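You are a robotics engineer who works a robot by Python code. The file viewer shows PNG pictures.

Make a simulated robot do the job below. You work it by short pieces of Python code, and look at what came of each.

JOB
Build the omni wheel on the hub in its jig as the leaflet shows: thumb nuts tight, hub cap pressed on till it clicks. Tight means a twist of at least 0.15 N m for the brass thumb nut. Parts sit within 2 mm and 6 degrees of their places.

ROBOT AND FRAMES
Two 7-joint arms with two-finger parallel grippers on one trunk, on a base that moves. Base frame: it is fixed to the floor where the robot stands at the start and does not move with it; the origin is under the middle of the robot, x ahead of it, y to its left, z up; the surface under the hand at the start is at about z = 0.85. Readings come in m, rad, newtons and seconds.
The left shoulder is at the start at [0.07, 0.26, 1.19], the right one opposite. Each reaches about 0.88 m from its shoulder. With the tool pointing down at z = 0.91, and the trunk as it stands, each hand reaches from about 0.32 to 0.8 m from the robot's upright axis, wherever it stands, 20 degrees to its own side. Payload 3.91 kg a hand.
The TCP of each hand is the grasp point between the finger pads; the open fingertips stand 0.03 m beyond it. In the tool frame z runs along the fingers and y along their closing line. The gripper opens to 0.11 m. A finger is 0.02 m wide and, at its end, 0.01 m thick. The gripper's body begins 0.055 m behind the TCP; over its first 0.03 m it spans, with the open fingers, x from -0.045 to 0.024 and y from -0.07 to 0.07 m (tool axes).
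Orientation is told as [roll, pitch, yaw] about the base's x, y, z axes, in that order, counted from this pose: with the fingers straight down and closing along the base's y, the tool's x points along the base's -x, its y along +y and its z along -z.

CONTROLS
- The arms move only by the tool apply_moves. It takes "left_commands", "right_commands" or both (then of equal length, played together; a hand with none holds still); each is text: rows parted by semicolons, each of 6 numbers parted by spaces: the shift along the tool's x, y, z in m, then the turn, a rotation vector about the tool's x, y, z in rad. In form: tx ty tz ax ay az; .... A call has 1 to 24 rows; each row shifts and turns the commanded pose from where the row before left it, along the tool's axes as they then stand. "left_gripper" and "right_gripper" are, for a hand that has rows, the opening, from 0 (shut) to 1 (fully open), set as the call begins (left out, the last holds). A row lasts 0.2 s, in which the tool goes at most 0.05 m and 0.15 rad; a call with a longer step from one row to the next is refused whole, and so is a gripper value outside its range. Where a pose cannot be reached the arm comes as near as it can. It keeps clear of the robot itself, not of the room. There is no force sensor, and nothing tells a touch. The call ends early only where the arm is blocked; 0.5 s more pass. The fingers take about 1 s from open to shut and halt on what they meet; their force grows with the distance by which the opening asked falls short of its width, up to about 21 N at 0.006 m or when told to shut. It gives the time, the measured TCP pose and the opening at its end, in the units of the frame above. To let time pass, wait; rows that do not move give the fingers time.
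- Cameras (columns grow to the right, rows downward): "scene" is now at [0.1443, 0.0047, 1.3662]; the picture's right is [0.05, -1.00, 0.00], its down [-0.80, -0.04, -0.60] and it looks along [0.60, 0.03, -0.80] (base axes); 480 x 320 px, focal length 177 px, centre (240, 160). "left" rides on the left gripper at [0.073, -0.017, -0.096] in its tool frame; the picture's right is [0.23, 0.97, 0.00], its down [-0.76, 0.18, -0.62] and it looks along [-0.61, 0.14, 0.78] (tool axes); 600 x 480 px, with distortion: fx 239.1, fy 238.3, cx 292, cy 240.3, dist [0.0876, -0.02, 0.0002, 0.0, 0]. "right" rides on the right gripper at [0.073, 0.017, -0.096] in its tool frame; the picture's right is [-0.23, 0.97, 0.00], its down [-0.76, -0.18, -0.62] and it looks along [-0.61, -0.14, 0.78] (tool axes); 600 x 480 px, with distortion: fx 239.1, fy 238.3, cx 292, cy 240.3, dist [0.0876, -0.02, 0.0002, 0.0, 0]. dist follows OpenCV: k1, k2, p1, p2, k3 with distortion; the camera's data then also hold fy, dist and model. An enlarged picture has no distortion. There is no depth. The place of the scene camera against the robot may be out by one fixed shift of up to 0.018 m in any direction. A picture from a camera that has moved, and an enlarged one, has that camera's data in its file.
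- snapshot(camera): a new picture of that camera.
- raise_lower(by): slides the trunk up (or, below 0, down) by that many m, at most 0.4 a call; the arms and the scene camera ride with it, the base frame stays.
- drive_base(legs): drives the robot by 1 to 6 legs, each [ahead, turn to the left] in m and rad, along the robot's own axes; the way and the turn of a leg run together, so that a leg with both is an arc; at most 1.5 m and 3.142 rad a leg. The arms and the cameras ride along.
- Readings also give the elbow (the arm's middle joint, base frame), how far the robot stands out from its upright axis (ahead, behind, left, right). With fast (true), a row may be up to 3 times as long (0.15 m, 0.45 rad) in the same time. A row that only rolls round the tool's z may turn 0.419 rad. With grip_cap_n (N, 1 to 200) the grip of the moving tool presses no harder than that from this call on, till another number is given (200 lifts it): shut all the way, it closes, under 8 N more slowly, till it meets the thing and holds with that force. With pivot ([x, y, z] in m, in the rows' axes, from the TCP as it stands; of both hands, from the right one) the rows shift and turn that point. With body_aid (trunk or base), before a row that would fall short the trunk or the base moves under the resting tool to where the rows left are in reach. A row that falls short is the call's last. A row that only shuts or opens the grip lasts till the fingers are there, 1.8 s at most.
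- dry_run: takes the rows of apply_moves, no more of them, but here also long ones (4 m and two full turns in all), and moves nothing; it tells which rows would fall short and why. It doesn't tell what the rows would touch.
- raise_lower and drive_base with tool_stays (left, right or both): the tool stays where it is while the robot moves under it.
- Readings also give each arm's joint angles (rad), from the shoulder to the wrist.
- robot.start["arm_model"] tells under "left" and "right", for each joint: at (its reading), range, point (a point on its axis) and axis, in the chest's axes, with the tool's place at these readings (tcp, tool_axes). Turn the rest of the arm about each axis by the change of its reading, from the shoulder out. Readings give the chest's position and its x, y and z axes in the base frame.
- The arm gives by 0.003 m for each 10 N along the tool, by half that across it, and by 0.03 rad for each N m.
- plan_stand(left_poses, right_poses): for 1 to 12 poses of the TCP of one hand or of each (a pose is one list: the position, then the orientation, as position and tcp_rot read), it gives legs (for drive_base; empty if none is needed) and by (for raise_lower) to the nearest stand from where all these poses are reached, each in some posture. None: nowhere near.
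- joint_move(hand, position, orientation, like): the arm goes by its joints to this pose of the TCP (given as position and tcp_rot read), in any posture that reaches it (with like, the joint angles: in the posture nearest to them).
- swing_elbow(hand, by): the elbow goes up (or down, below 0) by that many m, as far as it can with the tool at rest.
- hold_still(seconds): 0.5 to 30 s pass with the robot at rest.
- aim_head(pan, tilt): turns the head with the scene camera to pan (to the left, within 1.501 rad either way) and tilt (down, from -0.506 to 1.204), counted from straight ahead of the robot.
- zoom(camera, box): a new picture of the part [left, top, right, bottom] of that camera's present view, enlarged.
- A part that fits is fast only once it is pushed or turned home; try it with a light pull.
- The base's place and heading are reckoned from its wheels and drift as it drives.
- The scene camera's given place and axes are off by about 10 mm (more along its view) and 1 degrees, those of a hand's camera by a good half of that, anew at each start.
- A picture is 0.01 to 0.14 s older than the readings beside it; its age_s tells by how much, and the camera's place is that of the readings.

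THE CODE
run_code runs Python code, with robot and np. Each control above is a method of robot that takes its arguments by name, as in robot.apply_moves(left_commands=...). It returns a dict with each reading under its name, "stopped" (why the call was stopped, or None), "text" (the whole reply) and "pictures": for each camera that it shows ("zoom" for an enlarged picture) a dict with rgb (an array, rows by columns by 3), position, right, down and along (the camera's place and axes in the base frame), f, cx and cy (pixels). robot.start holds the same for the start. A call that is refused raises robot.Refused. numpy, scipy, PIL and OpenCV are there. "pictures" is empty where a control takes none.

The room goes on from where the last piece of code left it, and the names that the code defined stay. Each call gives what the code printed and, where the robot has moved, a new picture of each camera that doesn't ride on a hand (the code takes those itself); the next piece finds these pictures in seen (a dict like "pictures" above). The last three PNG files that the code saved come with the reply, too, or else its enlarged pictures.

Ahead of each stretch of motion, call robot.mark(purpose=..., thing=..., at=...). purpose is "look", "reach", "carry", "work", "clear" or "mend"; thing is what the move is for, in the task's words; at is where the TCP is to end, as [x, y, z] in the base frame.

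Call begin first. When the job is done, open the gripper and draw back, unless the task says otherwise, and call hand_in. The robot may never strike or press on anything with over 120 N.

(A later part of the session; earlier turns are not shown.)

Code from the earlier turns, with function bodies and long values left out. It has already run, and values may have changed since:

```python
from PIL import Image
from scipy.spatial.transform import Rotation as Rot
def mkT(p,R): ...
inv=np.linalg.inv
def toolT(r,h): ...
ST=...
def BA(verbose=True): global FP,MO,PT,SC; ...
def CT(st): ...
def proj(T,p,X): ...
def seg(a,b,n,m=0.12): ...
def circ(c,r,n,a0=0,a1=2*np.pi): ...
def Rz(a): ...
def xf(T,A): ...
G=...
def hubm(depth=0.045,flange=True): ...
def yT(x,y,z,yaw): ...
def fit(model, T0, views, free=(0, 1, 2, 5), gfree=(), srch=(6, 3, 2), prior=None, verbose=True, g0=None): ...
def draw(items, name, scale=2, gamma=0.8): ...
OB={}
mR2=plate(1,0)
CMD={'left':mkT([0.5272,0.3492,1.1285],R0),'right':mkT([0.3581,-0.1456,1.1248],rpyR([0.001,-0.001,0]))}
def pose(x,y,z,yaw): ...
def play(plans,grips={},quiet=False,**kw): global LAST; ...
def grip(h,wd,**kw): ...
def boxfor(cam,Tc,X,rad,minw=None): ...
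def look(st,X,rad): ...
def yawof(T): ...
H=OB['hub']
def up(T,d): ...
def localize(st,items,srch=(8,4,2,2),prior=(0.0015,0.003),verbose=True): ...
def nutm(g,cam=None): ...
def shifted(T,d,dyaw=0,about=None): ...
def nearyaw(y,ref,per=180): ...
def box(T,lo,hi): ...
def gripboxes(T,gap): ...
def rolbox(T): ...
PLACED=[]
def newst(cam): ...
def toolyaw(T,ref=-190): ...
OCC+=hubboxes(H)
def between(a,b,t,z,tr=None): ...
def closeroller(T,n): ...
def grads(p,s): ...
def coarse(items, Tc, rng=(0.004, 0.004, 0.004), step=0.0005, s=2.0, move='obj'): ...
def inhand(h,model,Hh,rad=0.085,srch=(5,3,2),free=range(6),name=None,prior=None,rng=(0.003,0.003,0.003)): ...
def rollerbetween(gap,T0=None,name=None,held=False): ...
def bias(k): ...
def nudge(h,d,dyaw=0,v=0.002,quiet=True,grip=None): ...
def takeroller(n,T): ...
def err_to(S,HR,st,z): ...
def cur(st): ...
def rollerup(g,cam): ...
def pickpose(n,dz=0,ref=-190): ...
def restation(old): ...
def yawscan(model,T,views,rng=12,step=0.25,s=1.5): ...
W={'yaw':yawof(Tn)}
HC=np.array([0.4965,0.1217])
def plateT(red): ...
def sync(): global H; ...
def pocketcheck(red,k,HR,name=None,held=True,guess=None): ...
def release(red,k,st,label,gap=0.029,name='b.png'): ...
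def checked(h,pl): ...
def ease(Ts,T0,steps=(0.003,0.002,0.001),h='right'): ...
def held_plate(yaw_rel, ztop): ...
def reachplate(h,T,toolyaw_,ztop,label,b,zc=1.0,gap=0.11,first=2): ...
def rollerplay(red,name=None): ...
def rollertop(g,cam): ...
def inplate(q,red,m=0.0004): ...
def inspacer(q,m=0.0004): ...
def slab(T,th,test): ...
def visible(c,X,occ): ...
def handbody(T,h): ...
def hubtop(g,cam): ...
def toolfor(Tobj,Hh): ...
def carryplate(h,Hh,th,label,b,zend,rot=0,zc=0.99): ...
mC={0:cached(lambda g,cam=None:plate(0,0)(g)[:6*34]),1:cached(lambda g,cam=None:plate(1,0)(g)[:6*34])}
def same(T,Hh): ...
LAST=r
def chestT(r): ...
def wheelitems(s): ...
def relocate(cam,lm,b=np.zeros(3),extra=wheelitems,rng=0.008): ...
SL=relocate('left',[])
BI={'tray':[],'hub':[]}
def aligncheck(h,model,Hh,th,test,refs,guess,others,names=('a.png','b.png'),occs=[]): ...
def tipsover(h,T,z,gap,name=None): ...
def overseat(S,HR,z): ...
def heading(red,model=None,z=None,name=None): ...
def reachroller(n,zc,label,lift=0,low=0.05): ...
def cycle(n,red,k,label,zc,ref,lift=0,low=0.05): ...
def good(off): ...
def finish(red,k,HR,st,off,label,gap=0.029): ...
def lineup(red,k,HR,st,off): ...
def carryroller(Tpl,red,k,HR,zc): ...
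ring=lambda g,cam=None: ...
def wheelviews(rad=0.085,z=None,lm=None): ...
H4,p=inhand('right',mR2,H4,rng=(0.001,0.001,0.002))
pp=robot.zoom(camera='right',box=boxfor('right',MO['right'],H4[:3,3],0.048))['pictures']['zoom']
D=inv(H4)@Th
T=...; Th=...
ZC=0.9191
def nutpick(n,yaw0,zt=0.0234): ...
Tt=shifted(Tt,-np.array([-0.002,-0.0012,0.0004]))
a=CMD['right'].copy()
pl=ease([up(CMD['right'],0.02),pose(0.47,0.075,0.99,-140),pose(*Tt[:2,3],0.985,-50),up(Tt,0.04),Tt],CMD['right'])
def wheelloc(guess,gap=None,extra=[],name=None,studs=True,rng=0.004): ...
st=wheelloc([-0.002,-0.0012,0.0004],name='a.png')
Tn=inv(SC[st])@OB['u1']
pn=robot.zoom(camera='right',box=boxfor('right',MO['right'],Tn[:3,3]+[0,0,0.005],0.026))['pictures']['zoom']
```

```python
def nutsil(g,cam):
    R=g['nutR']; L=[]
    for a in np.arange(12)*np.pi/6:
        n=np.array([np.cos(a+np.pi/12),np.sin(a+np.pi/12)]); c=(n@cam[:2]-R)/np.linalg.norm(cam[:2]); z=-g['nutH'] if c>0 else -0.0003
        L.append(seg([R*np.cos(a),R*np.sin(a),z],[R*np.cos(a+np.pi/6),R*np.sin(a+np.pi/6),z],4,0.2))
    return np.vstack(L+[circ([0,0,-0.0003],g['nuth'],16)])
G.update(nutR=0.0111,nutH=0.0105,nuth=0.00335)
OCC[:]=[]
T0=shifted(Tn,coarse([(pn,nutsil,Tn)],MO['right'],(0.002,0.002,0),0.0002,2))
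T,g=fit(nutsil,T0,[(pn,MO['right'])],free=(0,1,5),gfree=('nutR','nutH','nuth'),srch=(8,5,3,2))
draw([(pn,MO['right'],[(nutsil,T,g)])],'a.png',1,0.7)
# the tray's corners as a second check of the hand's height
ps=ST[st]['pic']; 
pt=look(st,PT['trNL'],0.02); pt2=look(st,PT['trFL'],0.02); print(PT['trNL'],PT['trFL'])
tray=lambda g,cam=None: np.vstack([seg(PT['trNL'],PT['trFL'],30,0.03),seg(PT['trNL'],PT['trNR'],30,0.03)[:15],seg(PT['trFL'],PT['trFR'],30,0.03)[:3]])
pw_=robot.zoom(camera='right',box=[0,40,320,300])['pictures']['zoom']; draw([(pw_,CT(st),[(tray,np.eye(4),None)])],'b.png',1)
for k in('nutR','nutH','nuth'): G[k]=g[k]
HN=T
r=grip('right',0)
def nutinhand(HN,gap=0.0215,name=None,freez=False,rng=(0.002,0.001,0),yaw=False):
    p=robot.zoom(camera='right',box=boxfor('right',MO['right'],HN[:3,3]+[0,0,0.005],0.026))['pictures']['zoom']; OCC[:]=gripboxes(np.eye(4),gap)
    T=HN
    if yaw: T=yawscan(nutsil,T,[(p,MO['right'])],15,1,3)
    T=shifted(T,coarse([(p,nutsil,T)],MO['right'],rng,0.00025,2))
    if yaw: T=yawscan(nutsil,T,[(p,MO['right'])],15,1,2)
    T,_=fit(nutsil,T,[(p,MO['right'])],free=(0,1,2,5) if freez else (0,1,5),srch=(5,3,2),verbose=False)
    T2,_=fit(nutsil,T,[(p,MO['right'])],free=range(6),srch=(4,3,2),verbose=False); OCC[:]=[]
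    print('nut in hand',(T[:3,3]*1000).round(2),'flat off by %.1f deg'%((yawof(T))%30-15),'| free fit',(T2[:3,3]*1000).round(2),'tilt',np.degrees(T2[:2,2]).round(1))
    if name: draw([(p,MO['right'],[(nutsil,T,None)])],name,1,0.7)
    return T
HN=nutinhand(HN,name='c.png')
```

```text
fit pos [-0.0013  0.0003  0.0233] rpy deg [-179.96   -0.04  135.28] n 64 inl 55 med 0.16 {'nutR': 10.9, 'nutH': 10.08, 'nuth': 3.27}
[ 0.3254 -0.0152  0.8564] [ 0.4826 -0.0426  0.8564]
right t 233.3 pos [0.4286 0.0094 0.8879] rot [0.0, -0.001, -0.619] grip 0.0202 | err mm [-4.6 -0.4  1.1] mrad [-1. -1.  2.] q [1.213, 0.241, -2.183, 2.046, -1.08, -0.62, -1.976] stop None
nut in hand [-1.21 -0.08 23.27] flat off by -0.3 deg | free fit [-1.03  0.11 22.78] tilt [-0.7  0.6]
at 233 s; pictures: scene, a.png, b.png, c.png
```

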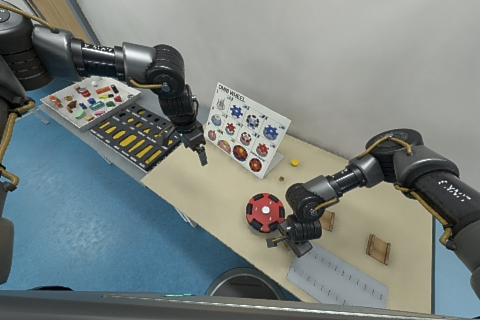

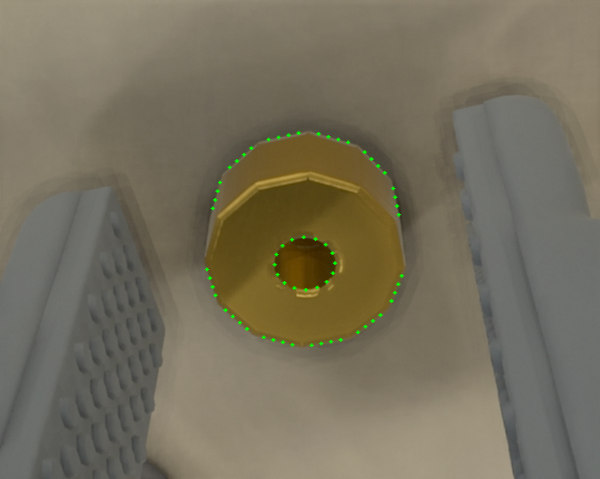

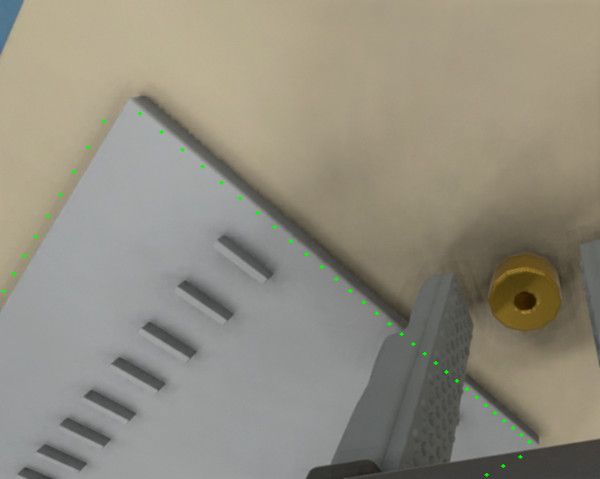

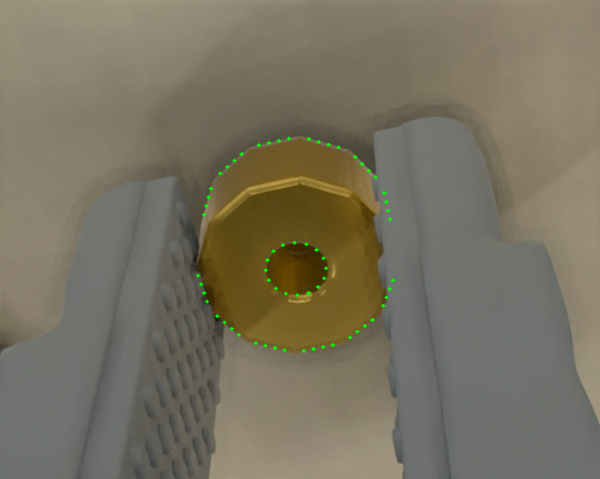

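```python
G.update(nutR=0.01096,nutH=0.01013,nuth=0.00329)
HN[2,3]=0.0240; HN=nutinhand(HN)
NH=0.014
def stud(i): return H@yT(*(Rz(np.radians(120*i))@[0.036,0,0]),0)
def overstud(i,HN,yaw,gapz):
    T=pose(0,0,0,yaw); T[:3,3]=stud(i)[:3,3]+[0,0,gapz+NH]-T[:3,:3]@HN[:3,3]; return T
def nutbox(T): return [box(T@yT(0,0,0,a),[-0.011,-0.0064,-0.0105],[0.011,0.0064,0]) for a in(0,1.047,2.094)]+[box(T,[-0.006,-0.006,-NH],[0.006,0.006,0])]
DONE=[]
def hubcheck(guess,HN=None,name=None,gap=None):
    # locate the hand against the cover and the free studs; the hub's heading is taken from the hand's reading
    st=newst('right'); T0=shifted(CMD['right'],guess); T0[:3,:3]=toolT(LAST,'right')[:3,:3]; ST[st]['T']=T0; SC[st]=T0.copy(); gap=gap or LAST['right_grip_width']+0.0012
    Tc=yT(*HC,ZC,np.radians(W['yaw'])); p=look(st,Tc[:3,3],0.085); pc=look(st,H[:3,3]-[0,0,0.004],0.046); mh=hubm(0.008,False)
    def occ(): OCC[:]=gripboxes(SC[st],gap)+sum([rolbox(t) for t in PLACED],[])+(nutbox(SC[st]@HN) if HN is not None else [])+sum([nutbox(up(stud(j),0.0015)) for j in DONE],[])
    best=None
    for a in np.arange(-6,6.1,1.5):
        SC[st]=shifted(T0,[0,0,0],a,H[:3,3]); occ(); d,sc=coarse2([(p,mC[1],Tc)],CT(st),(0.003,0.003,0.002),0.001,3)
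        if best is None or sc>best[0]: best=(sc,shifted(SC[st],-d))
    ST[st]['T']=best[1].copy(); SC[st]=best[1].copy(); occ()
    localize(st,[(p,mC[1],Tc)],srch=(10,6,3,2),prior=(0.003,0.003),verbose=False)
    occ(); Th,_=fit(mh,H,[(pc,CT(st))],free=(0,1,2,5),srch=(6,4,2,2),prior=[0.0005,0.0005,0.0004,1,1,0.007],verbose=False); OCC[:]=[]
    rel=inv(Tc)@Th
    SC[st]=H@inv(Th)@SC[st]      # now against the hub itself
    dy=np.degrees(Rot.from_matrix(T0[:3,:3]@SC[st][:3,:3].T).as_rotvec()[2]); W['yaw']+=dy; SC[st]=shifted(SC[st],[0,0,0],dy,H[:3,3]); sync()
    print('hub %.2f; hub in cover'%W['yaw'],(rel[:3,3]*1000).round(2),round(yawof(rel),2),'bias',(cur(st)*1000).round(1))
    if name: draw([(pc,CT(st),[(mh,H,None)]+([(nutsil,SC[st]@HN,None)] if HN is not None else []))],name,2,0.6)
    return st
def coarse2(items,Tc,rng,step,s):
    d=coarse(items,Tc,rng,step,s); sc=0;n=0
    for p,m,T in items:
        T=shifted(T,d); A=xf(T,m(G,(inv(T)@Tc)[:3,3])); A=A[visible(Tc[:3,3],A[:,:3],OCC)]; u=proj(Tc,p,A[:,:3]); Hh,Wd=p['rgb'].shape[:2]; k=(u[:,0]>0)&(u[:,0]<Wd)&(u[:,1]>0)&(u[:,1]<Hh); A=A[k];u=u[k]
        t=proj(Tc,p,A[:,:3]+1e-4*A[:,3:])-u; t/=np.linalg.norm(t,axis=1)[:,None]; ix,iy=u[:,0].astype(int),u[:,1].astype(int); gx,gy=grads(p,s)
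        sc+=np.minimum(np.linalg.norm(-gx[iy,ix]*t[:,1:2]+gy[iy,ix]*t[:,0:1],axis=1),12).sum(); n+=len(A)
    return d,sc/max(n,1)
def nutoff(st,i,HN):
    T=SC[st]@HN; b=(T@[0,0,-NH,1])[:3]; d=b-stud(i)[:3,3]; print('nut bottom vs stud tip mm',(d*1000).round(2),'tilt',np.degrees(T[:2,2]).round(2)); return d
def sidecheck(st,i,HN,name):
    s=restation(SL); Tc=yT(*HC,ZC,np.radians(W['yaw'])); q=look(s,Tc[:3,3]+[0,0,0.005],0.085); q2=look(s,stud(i)[:3,3]+[0,0,0.005],0.03); q3=look(s,H[:3,3],0.05)
    OCC[:]=gripboxes(SC[st],0.0215)+handbody(SC[st],'right')+sum([rolbox(t) for t in PLACED],[])
    SC[s]=shifted(SC[s],-coarse([(q,mC[1],Tc)],CT(s),(0.003,0.003,0),0.0005,2)); localize(s,[(q,mC[1],Tc)],srch=(5,3,2),prior=(0.001,0.0005),verbose=False)
    OCC.extend(nutbox(SC[st]@HN)); Th,_=fit(hubm(0.008,False),H,[(q3,CT(s))],free=(0,1),srch=(4,2,2),verbose=False); SC[s]=shifted(SC[s],H[:3,3]-Th[:3,3]); OCC[:]=[]
    draw([(q2,CT(s),[(hubm(0.008,False),H,None),(nutsil,SC[st]@HN,None)])],name,2,0.6); return s,q2
I=2; bh=bias('hub'); Tt=overstud(I,HN,-45,0.004)
robot.mark(purpose='carry',thing='brass thumb nut 1 onto its stud',at=list(up(Tt,-0.006)[:3,3]))
Tt=shifted(Tt,-bh); a=CMD['right'].copy(); a[2,3]=0.995; e=Tt.copy(); e[2,3]=0.995
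r=play({'right':ease([a,e,Tt],CMD['right'])})
HN=nutinhand(HN); st=hubcheck(bh,HN,'a.png'); d=nutoff(st,I,HN); s,q2=sidecheck(st,I,HN,'b.png')
```

```text
nut in hand [-1.6  -0.17 24.  ] flat off by -0.4 deg | free fit [-1.37  0.03 23.39] tilt [-0.7  0.6]
right t 235.8 pos [0.4668 0.0961 0.9736] rot [0.001, -0.002, -0.782] grip 0.0202 | err mm [-5.5 -1.7 -0.2] mrad [-1. -2.  3.] q [1.433, 0.103, -2.037, 1.993, -1.183, -0.319, -1.712] stop None
nut in hand [-1.73 -0.14 24.  ] flat off by 0.3 deg | free fit [-2.05 -0.14 24.61] tilt [0.3 1.7]
hub -12.64; hub in cover [-0.42 -0.48 12.79] -0.03 bias [-3.  -1.8 -0.3]
nut bottom vs stud tip mm [-1.37  0.04  3.84] tilt [-0.37 -0.89]
at 236 s; pictures: scene, a.png, b.png
```

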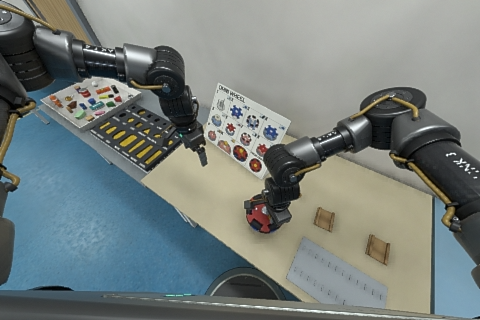

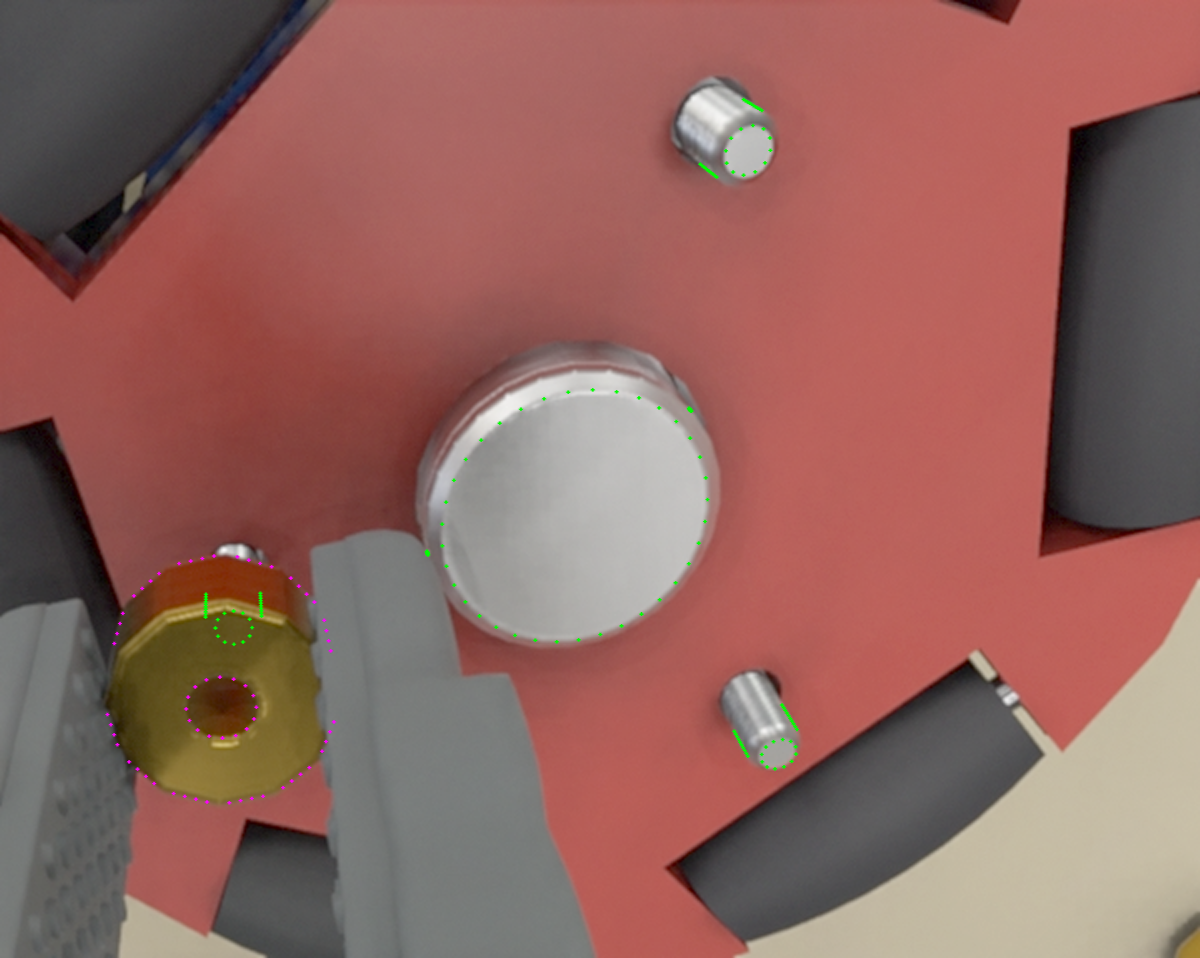

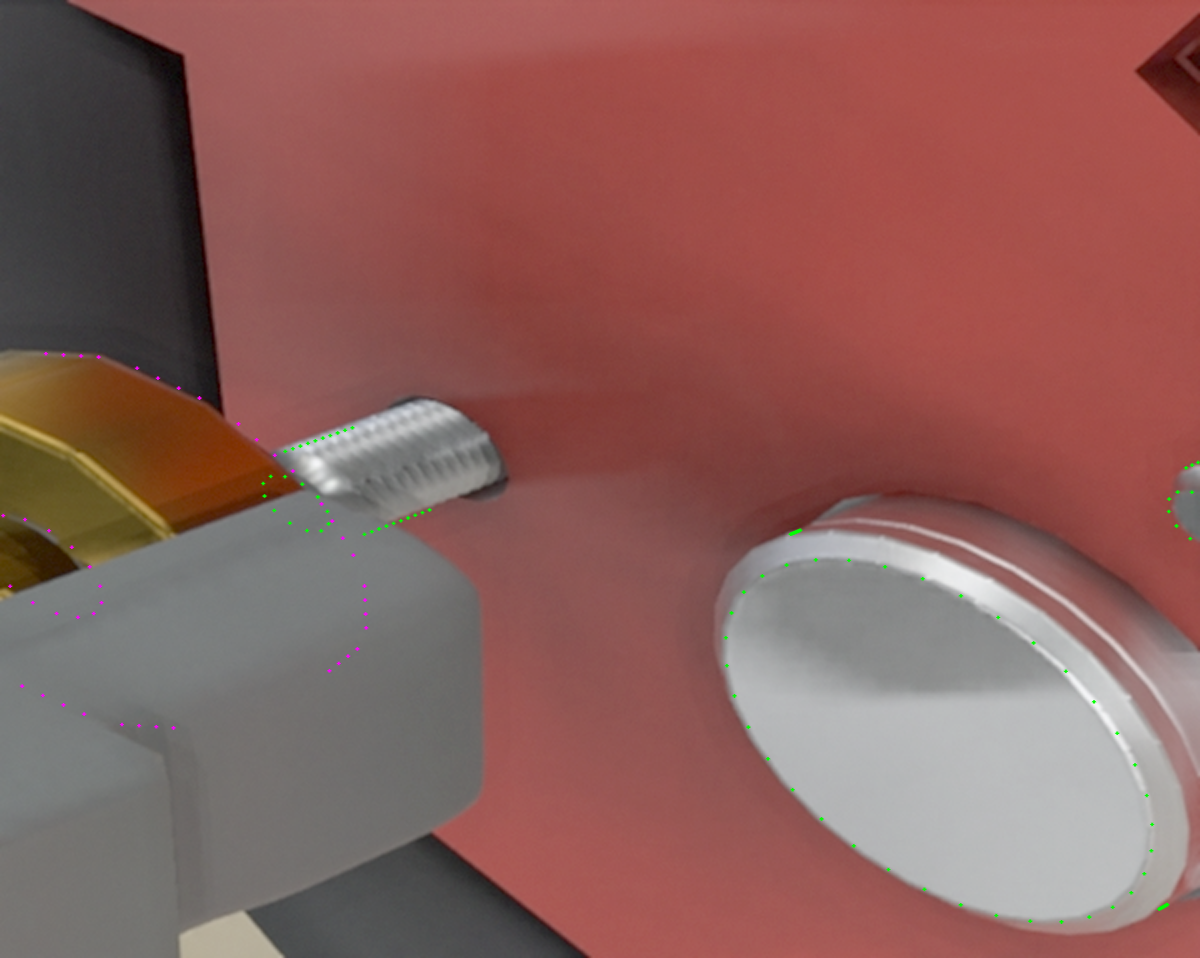

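```python
b=cur(st); BI['hub'].append(b)
nudge('right',[0.0009,0,-0.0025],v=0.002)
st=hubcheck(b,HN); d=nutoff(st,I,HN); s,q2=sidecheck(st,I,HN,'b.png')
```

```text
hub -12.56; hub in cover [-0.49 -0.13 12.95] -0.15 bias [-2.8 -1.1 -0.1]
nut bottom vs stud tip mm [-0.52  0.33  1.6 ] tilt [-0.14 -0.29]
at 237 s; pictures: scene, b.png
```

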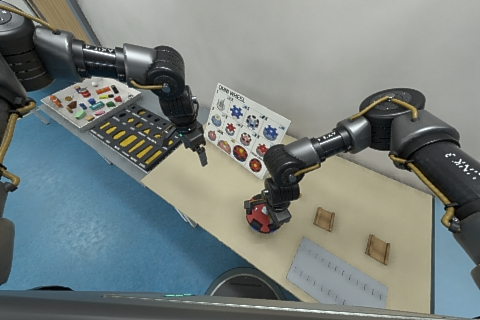

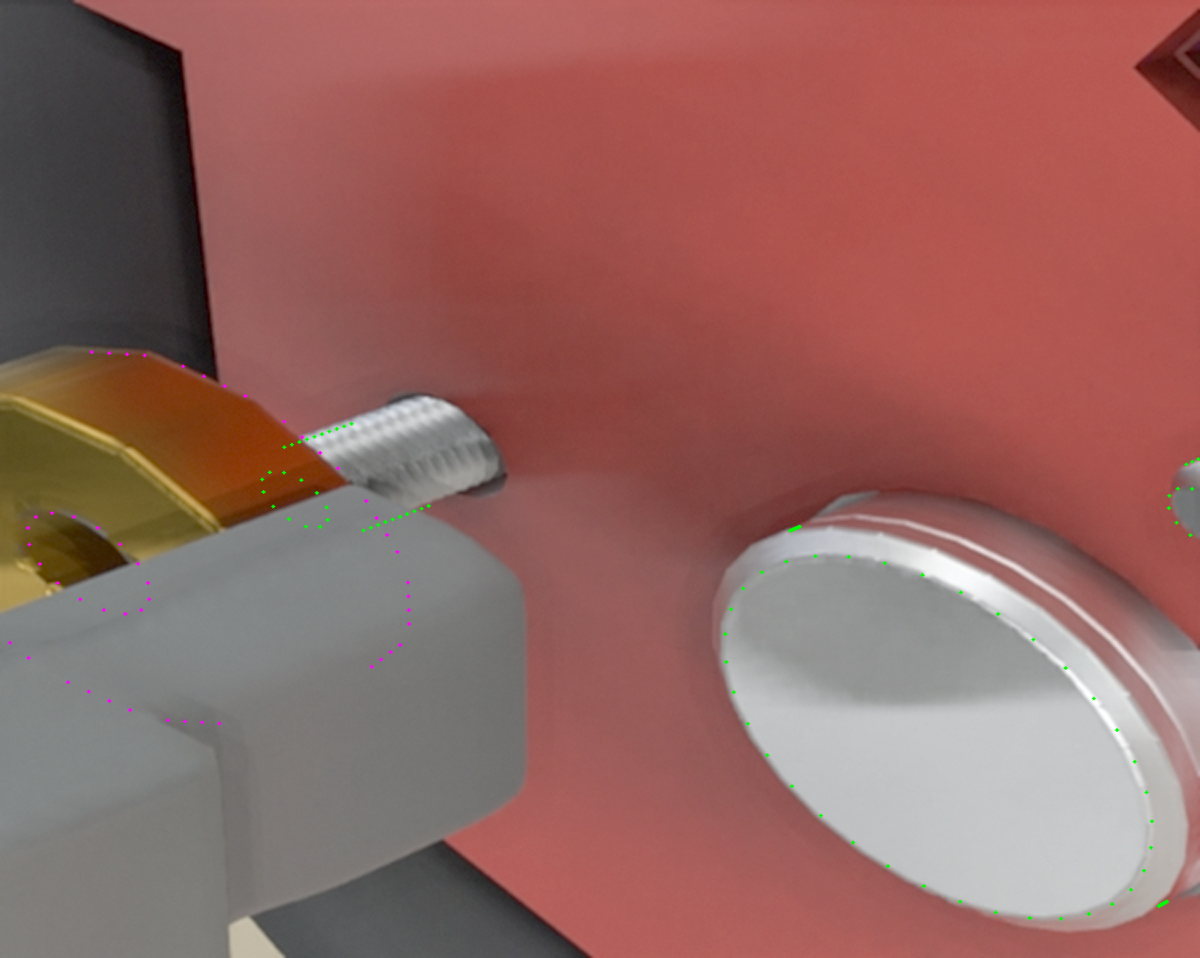

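```python
b=cur(st)
nudge('right',[0.0002,-0.0001,-0.0045],v=0.002,quiet=False)
HN1=nutinhand(HN,freez=False); st=hubcheck(b,HN1); d=nutoff(st,I,HN1); s,q2=sidecheck(st,I,HN1,'b.png')
```

```text
right t 237.6 pos [0.4682 0.0967 0.9673] rot [-0.001, -0.002, -0.783] grip 0.0199 | err mm [-5.2 -1.   0.5] mrad [-2. -1.  2.] q [1.419, 0.103, -2.044, 1.974, -1.175, -0.326, -1.73] stop None
nut in hand [-1.95 -0.23 24.  ] flat off by -6.2 deg | free fit [-2.47 -0.02 25.18] tilt [0.8 2.9]
hub -12.74; hub in cover [-0.42 -0.19 12.79] -0.17 bias [-2.9 -0.5  0.4]
nut bottom vs stud tip mm [-0.19  0.59 -2.4 ] tilt [-0.2  -0.34]
at 238 s; pictures: scene, b.png
```

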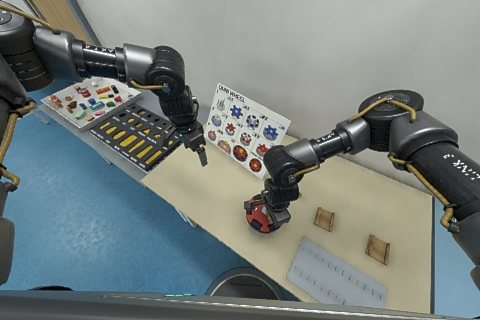

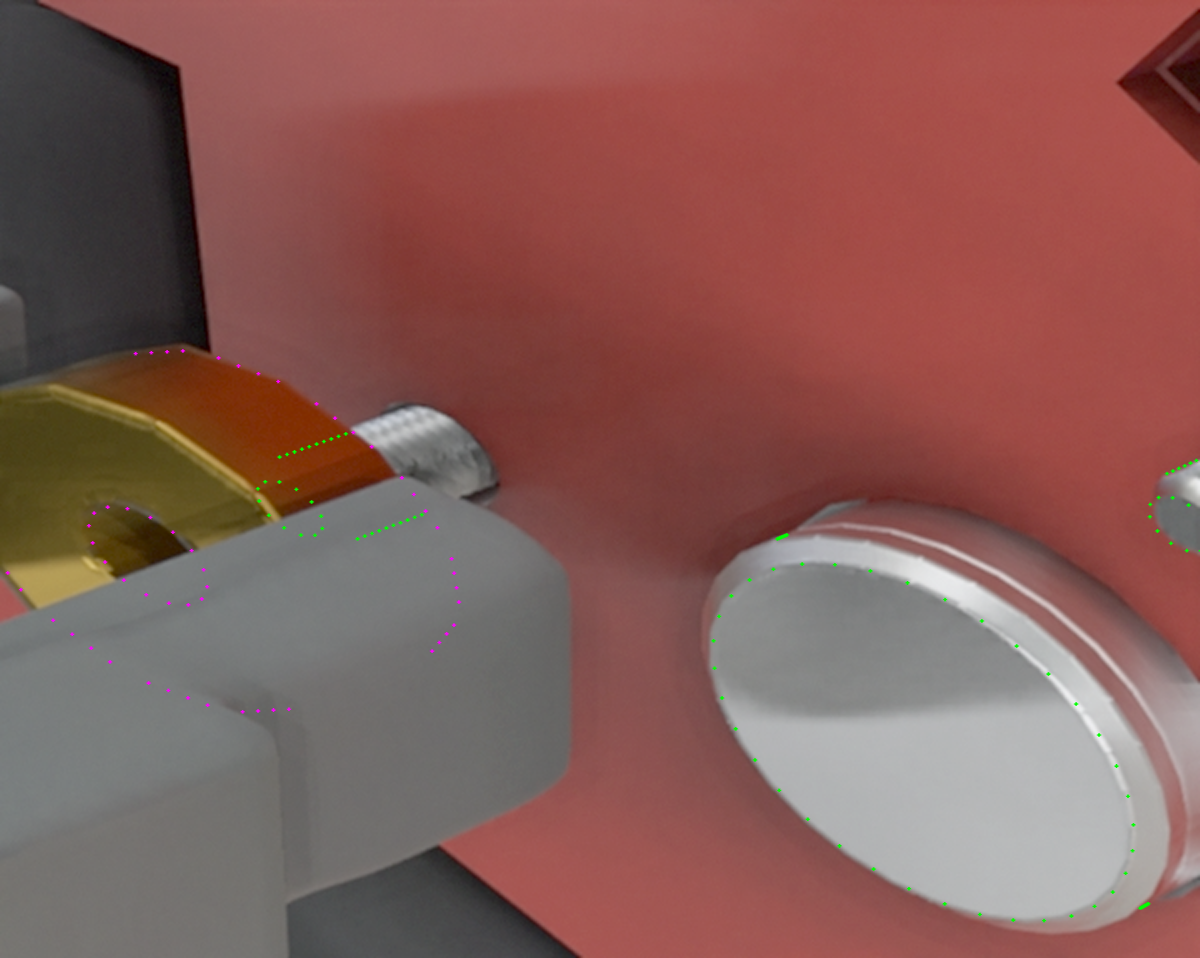

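```python
p=robot.zoom(camera='right',box=boxfor('right',MO['right'],HN[:3,3]+[0,0,0.008],0.026))['pictures']['zoom']
draw([(p,MO['right'],[(nutsil,HN1,None)])],'a.png',2,0.7)
```

```text
at 238 s; pictures: a.png
```

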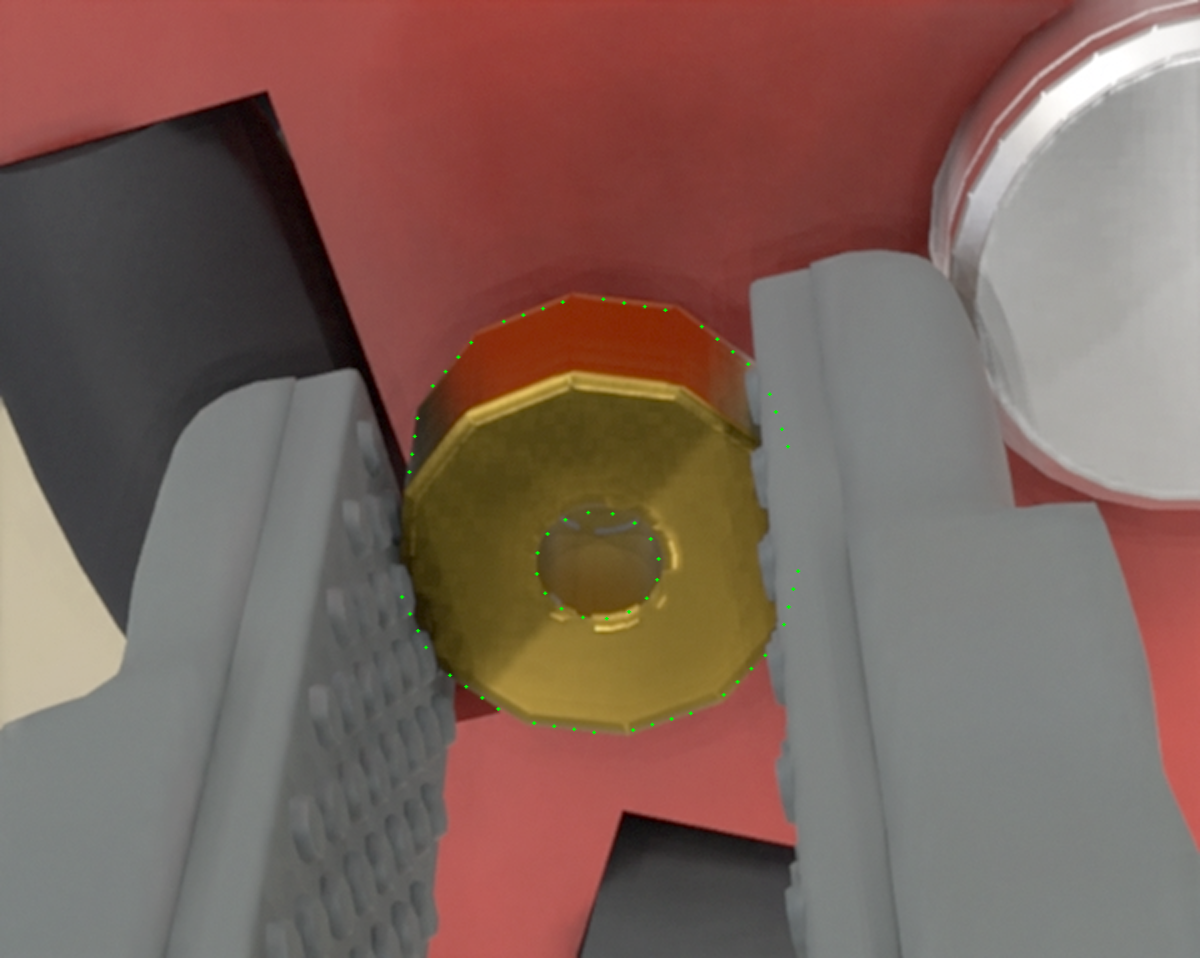

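```python
HN=HN1
def turnabout(T0,c_tool,deg,dz,step=8.3):
    n=int(np.ceil(abs(deg)/step)); c=(T0@[c_tool[0],c_tool[1],0,1])[:3]
    return [shifted(T0,[0,0,dz*k/n],deg*k/n,c) for k in range(1,n+1)]
robot.mark(purpose='work',thing='screw down brass thumb nut 1',at=list(up(overstud(I,HN,-45,-0.0125),0)[:3,3]))
b=cur(st); a=shifted(CMD['right'],[0,-0.0003,-0.001])
r=play({'right':turnabout(a,HN[:2,3],-90,-0.001)})
HN1=nutinhand(HN,yaw=True,name='a.png'); st=hubcheck(b,HN1); d=nutoff(st,I,HN1); s,q2=sidecheck(st,I,HN1,'b.png')
```

```text
right t 240.2 pos [0.4728 0.0949 0.9646] rot [-0.007, -0.001, -2.356] grip 0.0199 | err mm [-3.4 -2.2 -0.2] mrad [4. 6. 0.] q [1.367, 0.141, -1.974, 1.958, -1.234, -0.346, -0.204] stop None
nut in hand [-1.72 -0.07 24.  ] flat off by -9.6 deg | free fit [-1.1   0.15 22.78] tilt [0.9 0.8]
hub -12.17; hub in cover [ 0.07 -0.27 13.4 ] -0.08 bias [-1.9 -1.3 -0.9]
nut bottom vs stud tip mm [ 0.66 -0.02 -5.78] tilt [ 0.05 -0.6 ]
at 240 s; pictures: scene, a.png, b.png
```

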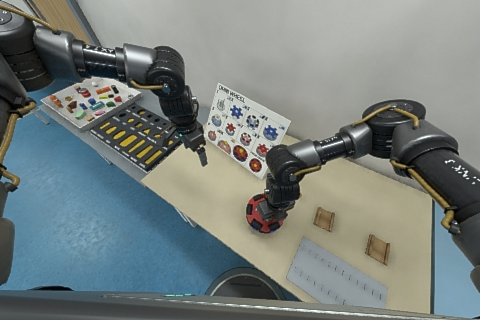

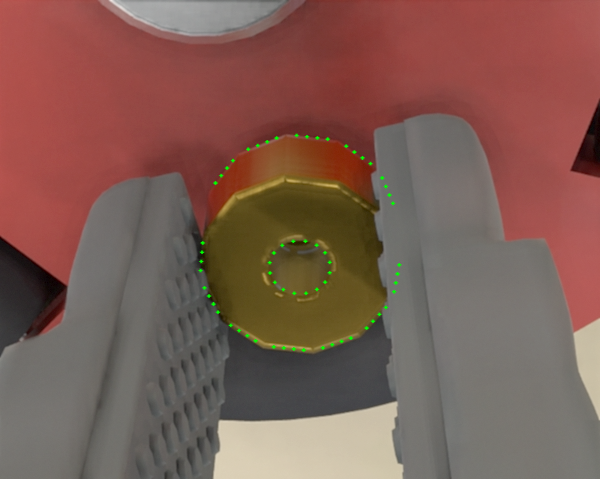

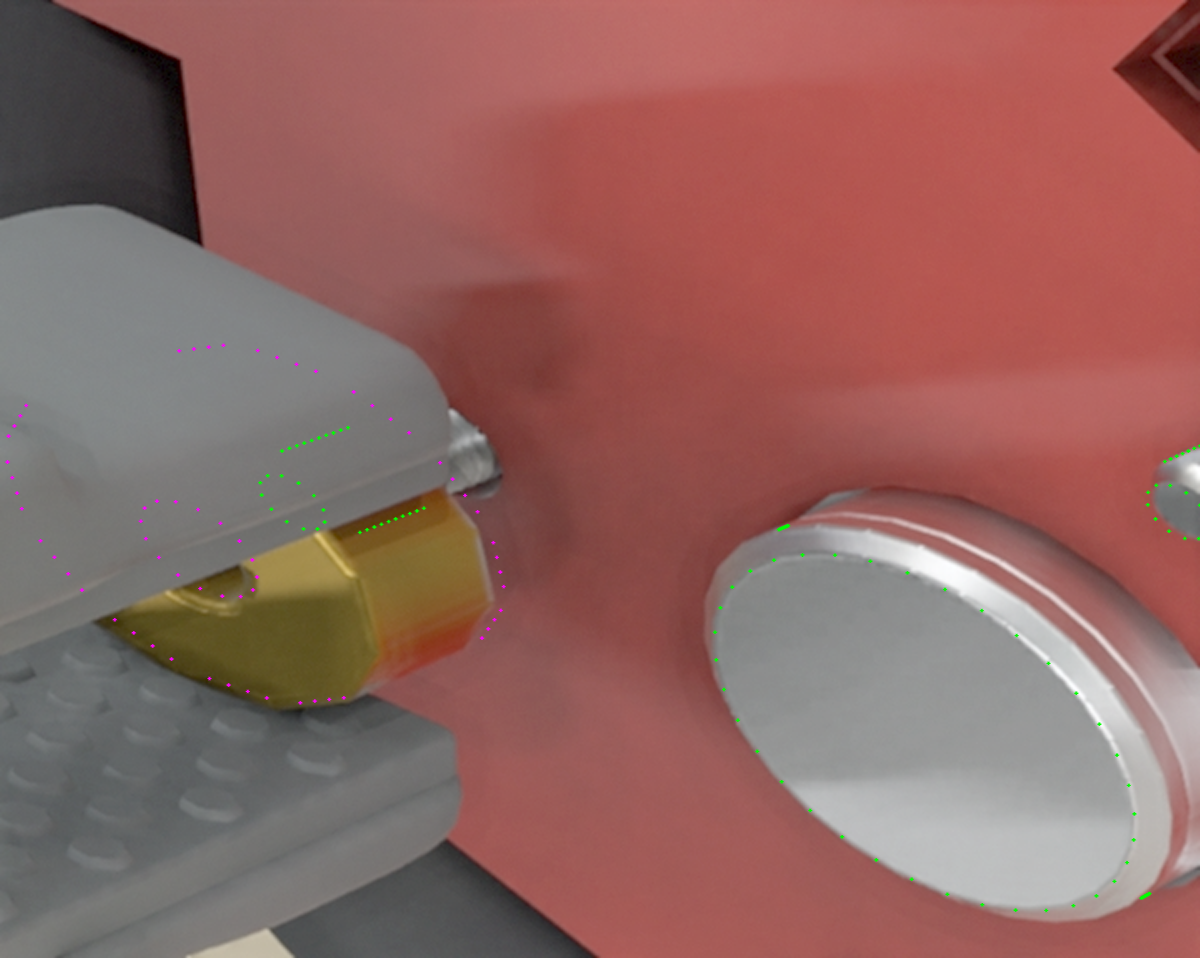

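```python
HN=HN1; b=cur(st); a=shifted(CMD['right'],[-0.0003,0,0])
r=play({'right':turnabout(a,HN[:2,3],-105,-0.002)})
HN1=nutinhand(HN,yaw=True,name='a.png'); st=hubcheck(b,HN1); d=nutoff(st,I,HN1); s,q2=sidecheck(st,I,HN1,'b.png')
```

```text
right t 243.3 pos [0.472  0.0936 0.9622] rot [0.002, 0.001, 2.1] grip 0.0199 | err mm [-3.4 -0.8 -0.6] mrad [-2.  1.  6.] q [1.388, 0.126, -2.021, 1.962, -1.196, -0.344, 1.641] stop None
nut in hand [-1.97 -0.07 24.  ] flat off by -10.3 deg | free fit [-2.04 -0.21 24.41] tilt [ 1.4 -0.3]
hub -11.55; hub in cover [ 0.02 -0.53 13.08] -0.7 bias [-1.9 -1.1 -2.1]
nut bottom vs stud tip mm [ 0.24  0.13 -8.99] tilt [-0.42  0.21]
at 243 s; pictures: scene, a.png, b.png
```

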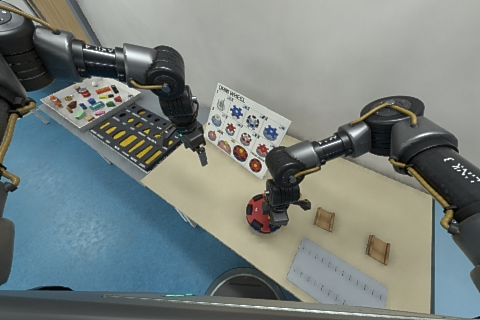

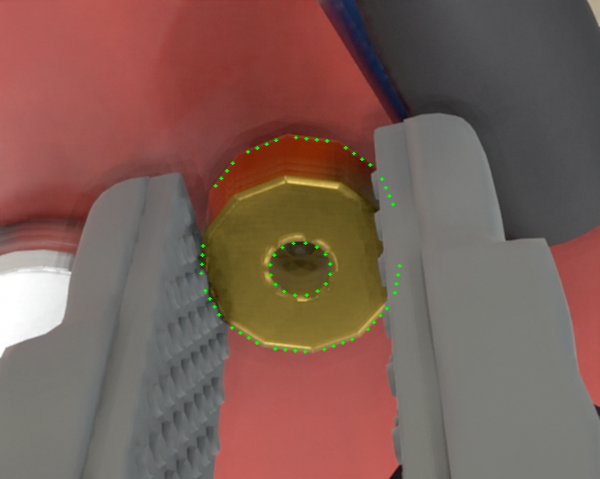

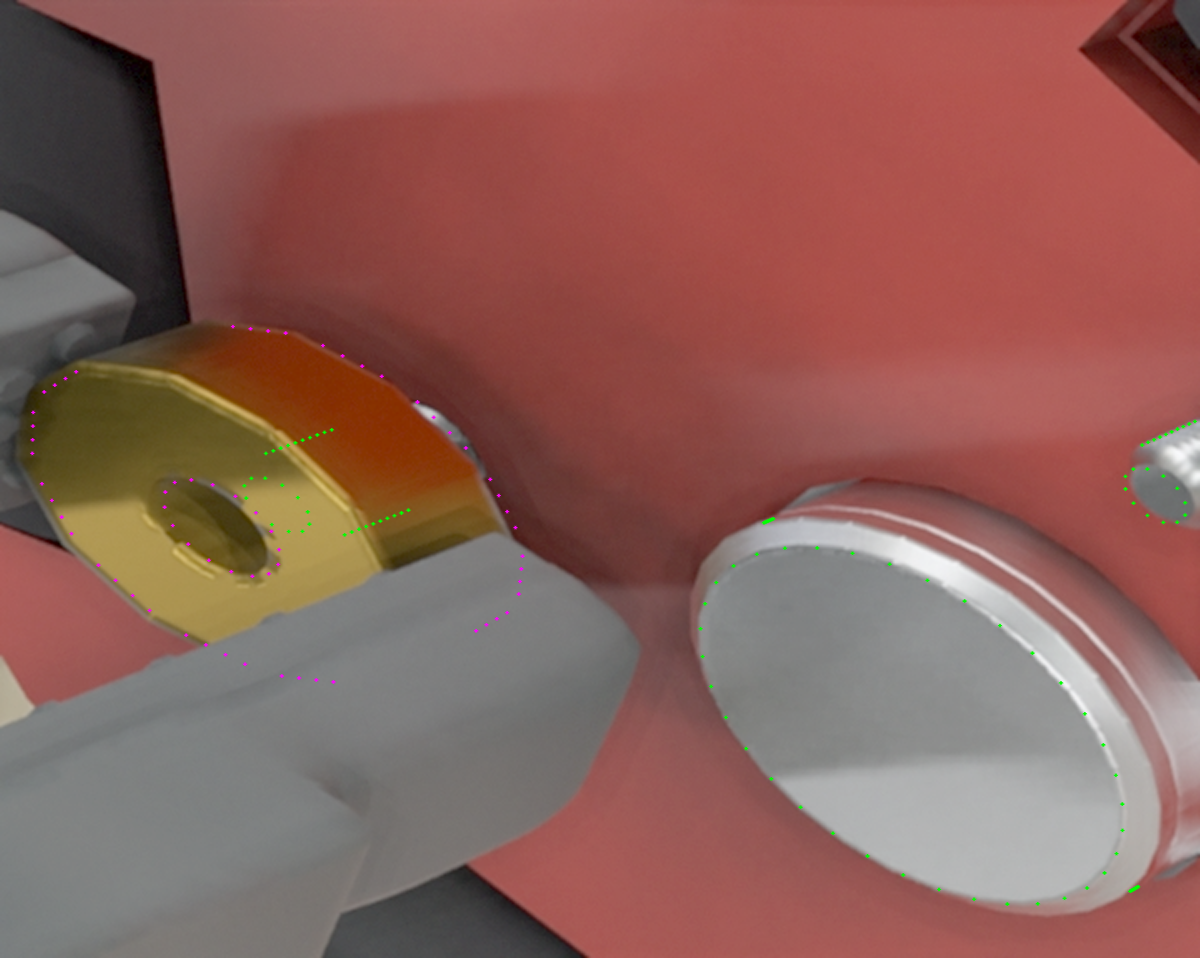

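```python
def sidenut(st,i,HN,name=None):
    s,q2=sidecheck(st,i,HN,'c.png'); OCC[:]=gripboxes(SC[st],LAST['right_grip_width']+0.0012)
    T=SC[st]@HN; T=shifted(T,stud(i)[:3,3]*[1,1,0]-T[:3,3]*[1,1,0]); T=shifted(T,coarse([(q2,nutsil,T)],CT(s),(0.0005,0,0.004),0.00025,2))
    T,_=fit(nutsil,T,[(q2,CT(s))],free=(0,2,5),srch=(4,3,2),verbose=False); OCC[:]=[]
    print('side: nut top over stud tip %.2f mm, x off %.2f, heading against hub %.1f'%((T[2,3]-H[2,3])*1000,(T[0,3]-stud(i)[0,3])*1000,(yawof(T)-W['yaw'])%30))
    if name: draw([(q2,CT(s),[(nutsil,T,None)])],name,1,0.6)
    import os; os.remove('c.png'); return T
HN=HN1; sidenut(st,I,HN); b=cur(st)
r=play({'right':turnabout(CMD['right'],HN[:2,3],-68,-0.0003)})
HN1=nutinhand(HN,yaw=True,name='a.png'); st=hubcheck(b,HN1); d=nutoff(st,I,HN1); Tn=sidenut(st,I,HN1,'b.png')
```

```text
side: nut top over stud tip 5.68 mm, x off -0.21, heading against hub 7.0
right t 245.5 pos [0.469  0.094  0.9601] rot [-0.004, -0.002, 0.909] grip 0.0199 | err mm [-4.2 -0.6 -2.4] mrad [-1. -4.  1.] q [1.361, 0.131, -1.984, 1.967, -1.241, -0.363, 2.838] stop None
nut in hand [-1.99 -0.11 24.  ] flat off by -9.2 deg | free fit [-1.9  -0.09 24.1 ] tilt [1.3 0.3]
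hub -11.49; hub in cover [-2.12 -2.25 16.41] -0.0 bias [-0.   0.  -5.1]
nut bottom vs stud tip mm [  2.31   1.72 -12.22] tilt [-0.63 -0.47]
side: nut top over stud tip 5.28 mm, x off -0.20, heading against hub 26.1
at 246 s; pictures: scene, a.png, b.png
```

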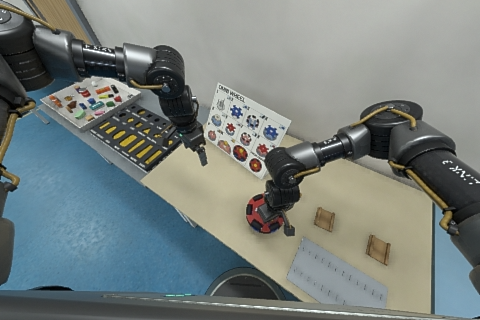

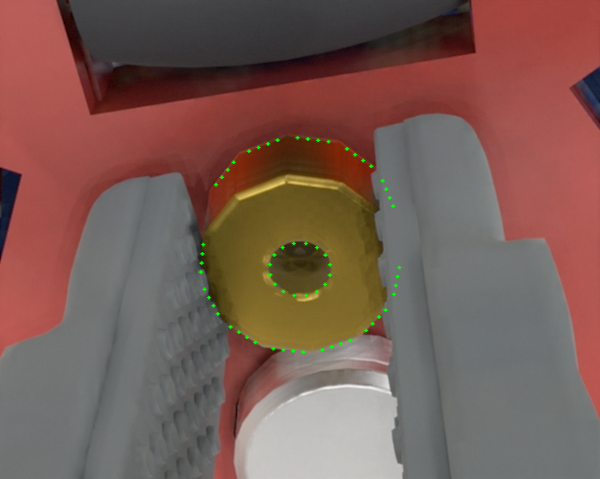

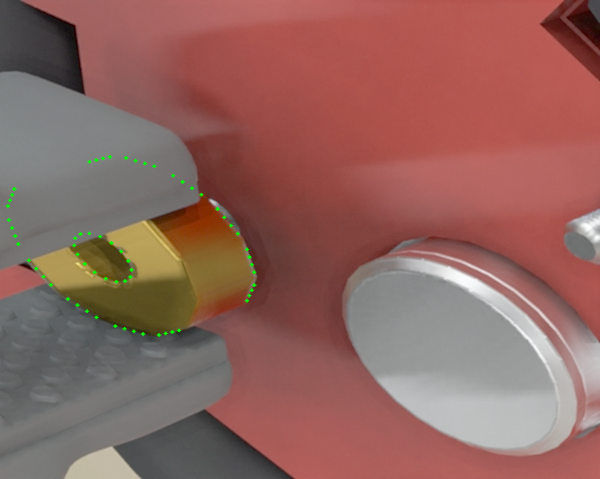

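```python
HN=HN1
r=grip('right',0.029)
st2=newst('right'); SC[st2]=shifted(CMD['right'],[-0.0019,-0.0011,-0.0017]); ST[st2]['T']=SC[st2].copy()
Tn=sidenut(st2,I,HN,'b.png')
Tt=inv(SC[st2])@Tn
HN1=nutinhand(Tt,gap=0.029,yaw=True,name='a.png',rng=(0.003,0.003,0))
```

```text
right t 246.3 pos [0.468  0.0943 0.9636] rot [-0.004, -0.004, 0.909] grip 0.0286 | err mm [-5.2 -0.3  1.1] mrad [ 1. -6.  1.] q [1.365, 0.131, -1.983, 1.972, -1.244, -0.361, 2.843] stop None
side: nut top over stud tip 5.43 mm, x off -0.14, heading against hub 26.8
nut in hand [-1.52 -0.45 23.74] flat off by -5.8 deg | free fit [-2.19 -0.61 24.95] tilt [-0.4  0.1]
at 246 s; pictures: scene, b.png, a.png
```

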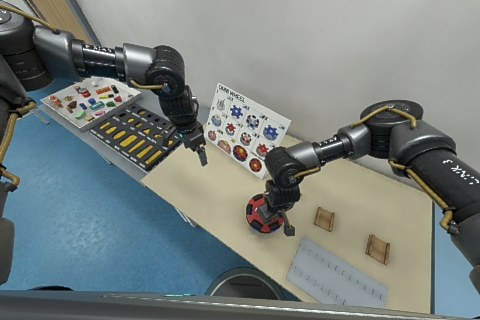

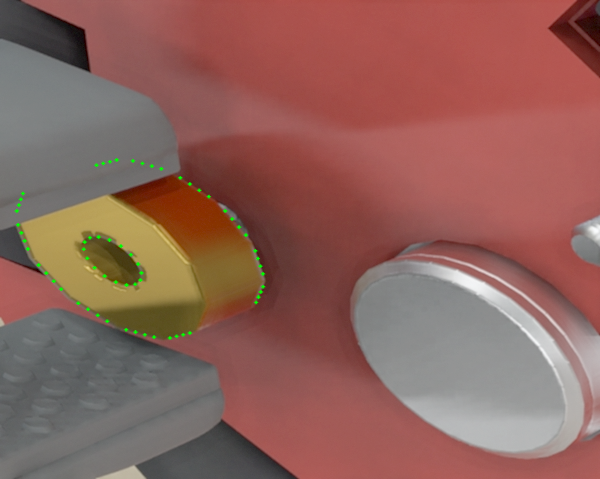

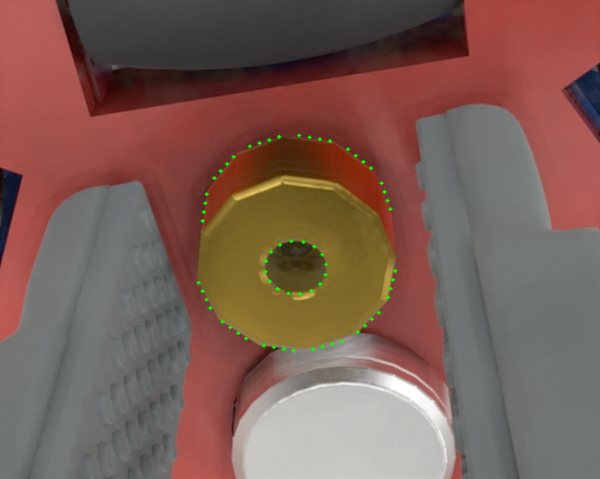

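```python
def rollz(T0,deg,step=0.41):
    # pure rolls about the tool's z; deg>0 is clockwise from above
    a=np.radians(deg); n=int(np.ceil(abs(a)/step+0.5)); w=np.ones(n); 
    if n>2: w[0]=w[-1]=0.75
    s=np.cumsum(w)/w.sum()*a; return [T0@mkT([0,0,0],Rz(x)) for x in s]
def q7(): return LAST['right_joint angles'][6]
d=CMD['right'][:3,:3]@[-0.0019,-0.0005,-0.0015]
a=shifted(CMD['right'],d,8); back=np.degrees(q7()+2.8)-8
r=play({'right':checked('right',[a]+rollz(a,-back))})
HN1=nutinhand(mkT([0,0,0.026],HN[:3,:3]),gap=0.029,yaw=True,name='a.png',rng=(0.003,0.003,0))
st=hubcheck(np.array([-0.0019,-0.0011,0]),HN1,gap=0.029); print('stud in hand',((inv(SC[st])@stud(I))[:3,3]*1000).round(2))
Tn=sidenut(st,I,HN1,'b.png')
```

```text
right t 249.8 pos [0.4713 0.0952 0.9647] rot [0.004, -0.005, 0.271] grip 0.0286 | err mm [-3.5 -0.6  0.7] mrad [ 5. -4.  4.] q [1.55, 0.028, -2.241, 1.995, -0.949, -0.283, -2.742] stop None
nut in hand [ 0.84 -0.35 26.  ] flat off by 13.4 deg | free fit [ 0.61 -0.38 26.42] tilt [-0.2  0.3]
hub -11.23; hub in cover [-0.33 -0.35 12.84] 0.28 bias [-2.2 -0.4  0.9]
stud in hand [-0.11 -0.88 33.24]
side: nut top over stud tip 5.40 mm, x off -0.17, heading against hub 27.7
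at 250 s; pictures: scene, a.png, b.png
```

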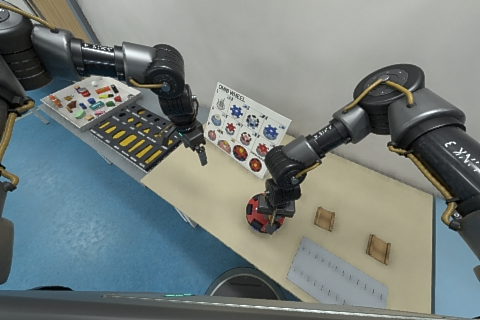

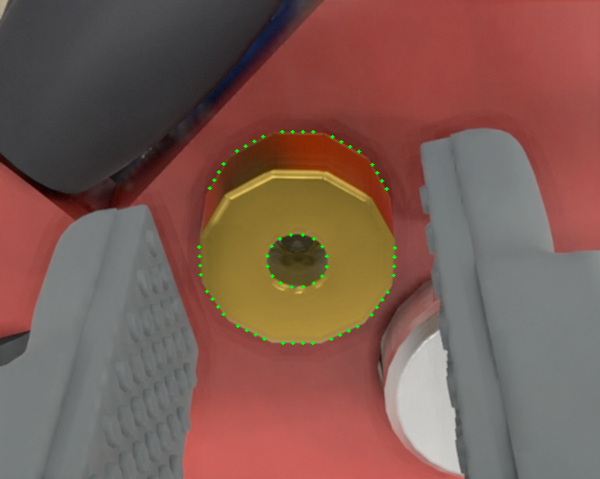

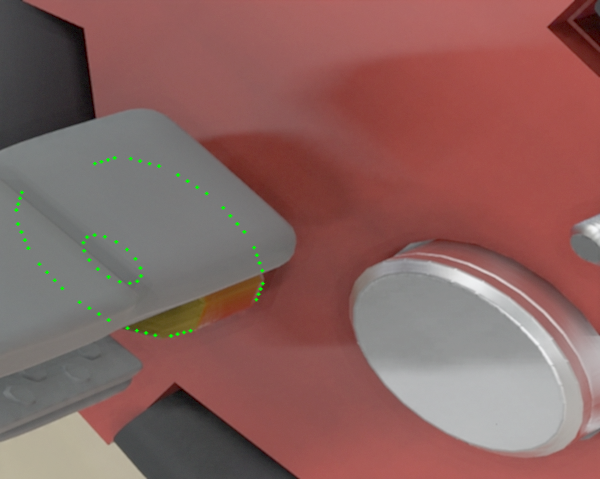

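```python
d=CMD['right'][:3,:3]@[0,-0.0005,0.0016]
play({'right':[shifted(CMD['right'],d)]*2},{'right':0},quiet=True)
HN1=nutinhand(shifted(HN1,[-0.0005,0,0]),yaw=True)
def stroke(deg,dz):
    p1=rollz(CMD['right'],deg/2-4); m=shifted(p1[-1],[0,0,dz],-8)
    return play({'right':p1+[m]+rollz(m,deg/2-4)})
r=stroke(np.degrees(2.85-q7()),-0.001)
HN1=nutinhand(HN1,yaw=True,name='a.png')
def quick(b=(-0.0019,-0.0011,0)):
    s=newst('right'); SC[s]=shifted(CMD['right'],b); ST[s]['T']=SC[s].copy(); return s
Tn=sidenut(quick(),I,HN1,'b.png')
```

```text
nut in hand [ 0.51 -0.01 26.  ] flat off by -14.7 deg | free fit [ 0.82  0.05 25.44] tilt [-0.1  0.1]
right t 254.2 pos [0.4697 0.0953 0.9628] rot [-0.001, 0.001, 0.955] grip 0.0197 | err mm [-5.2 -0.   1.4] mrad [-1. -0. -1.] q [1.354, 0.14, -1.958, 1.962, -1.262, -0.356, 2.784] stop None
nut in hand [ 0.05 -0.04 26.  ] flat off by 8.4 deg | free fit [-0.19 -0.06 26.62] tilt [1.4 0.7]
side: nut top over stud tip 4.20 mm, x off -0.21, heading against hub 12.6
at 254 s; pictures: scene, a.png, b.png
```

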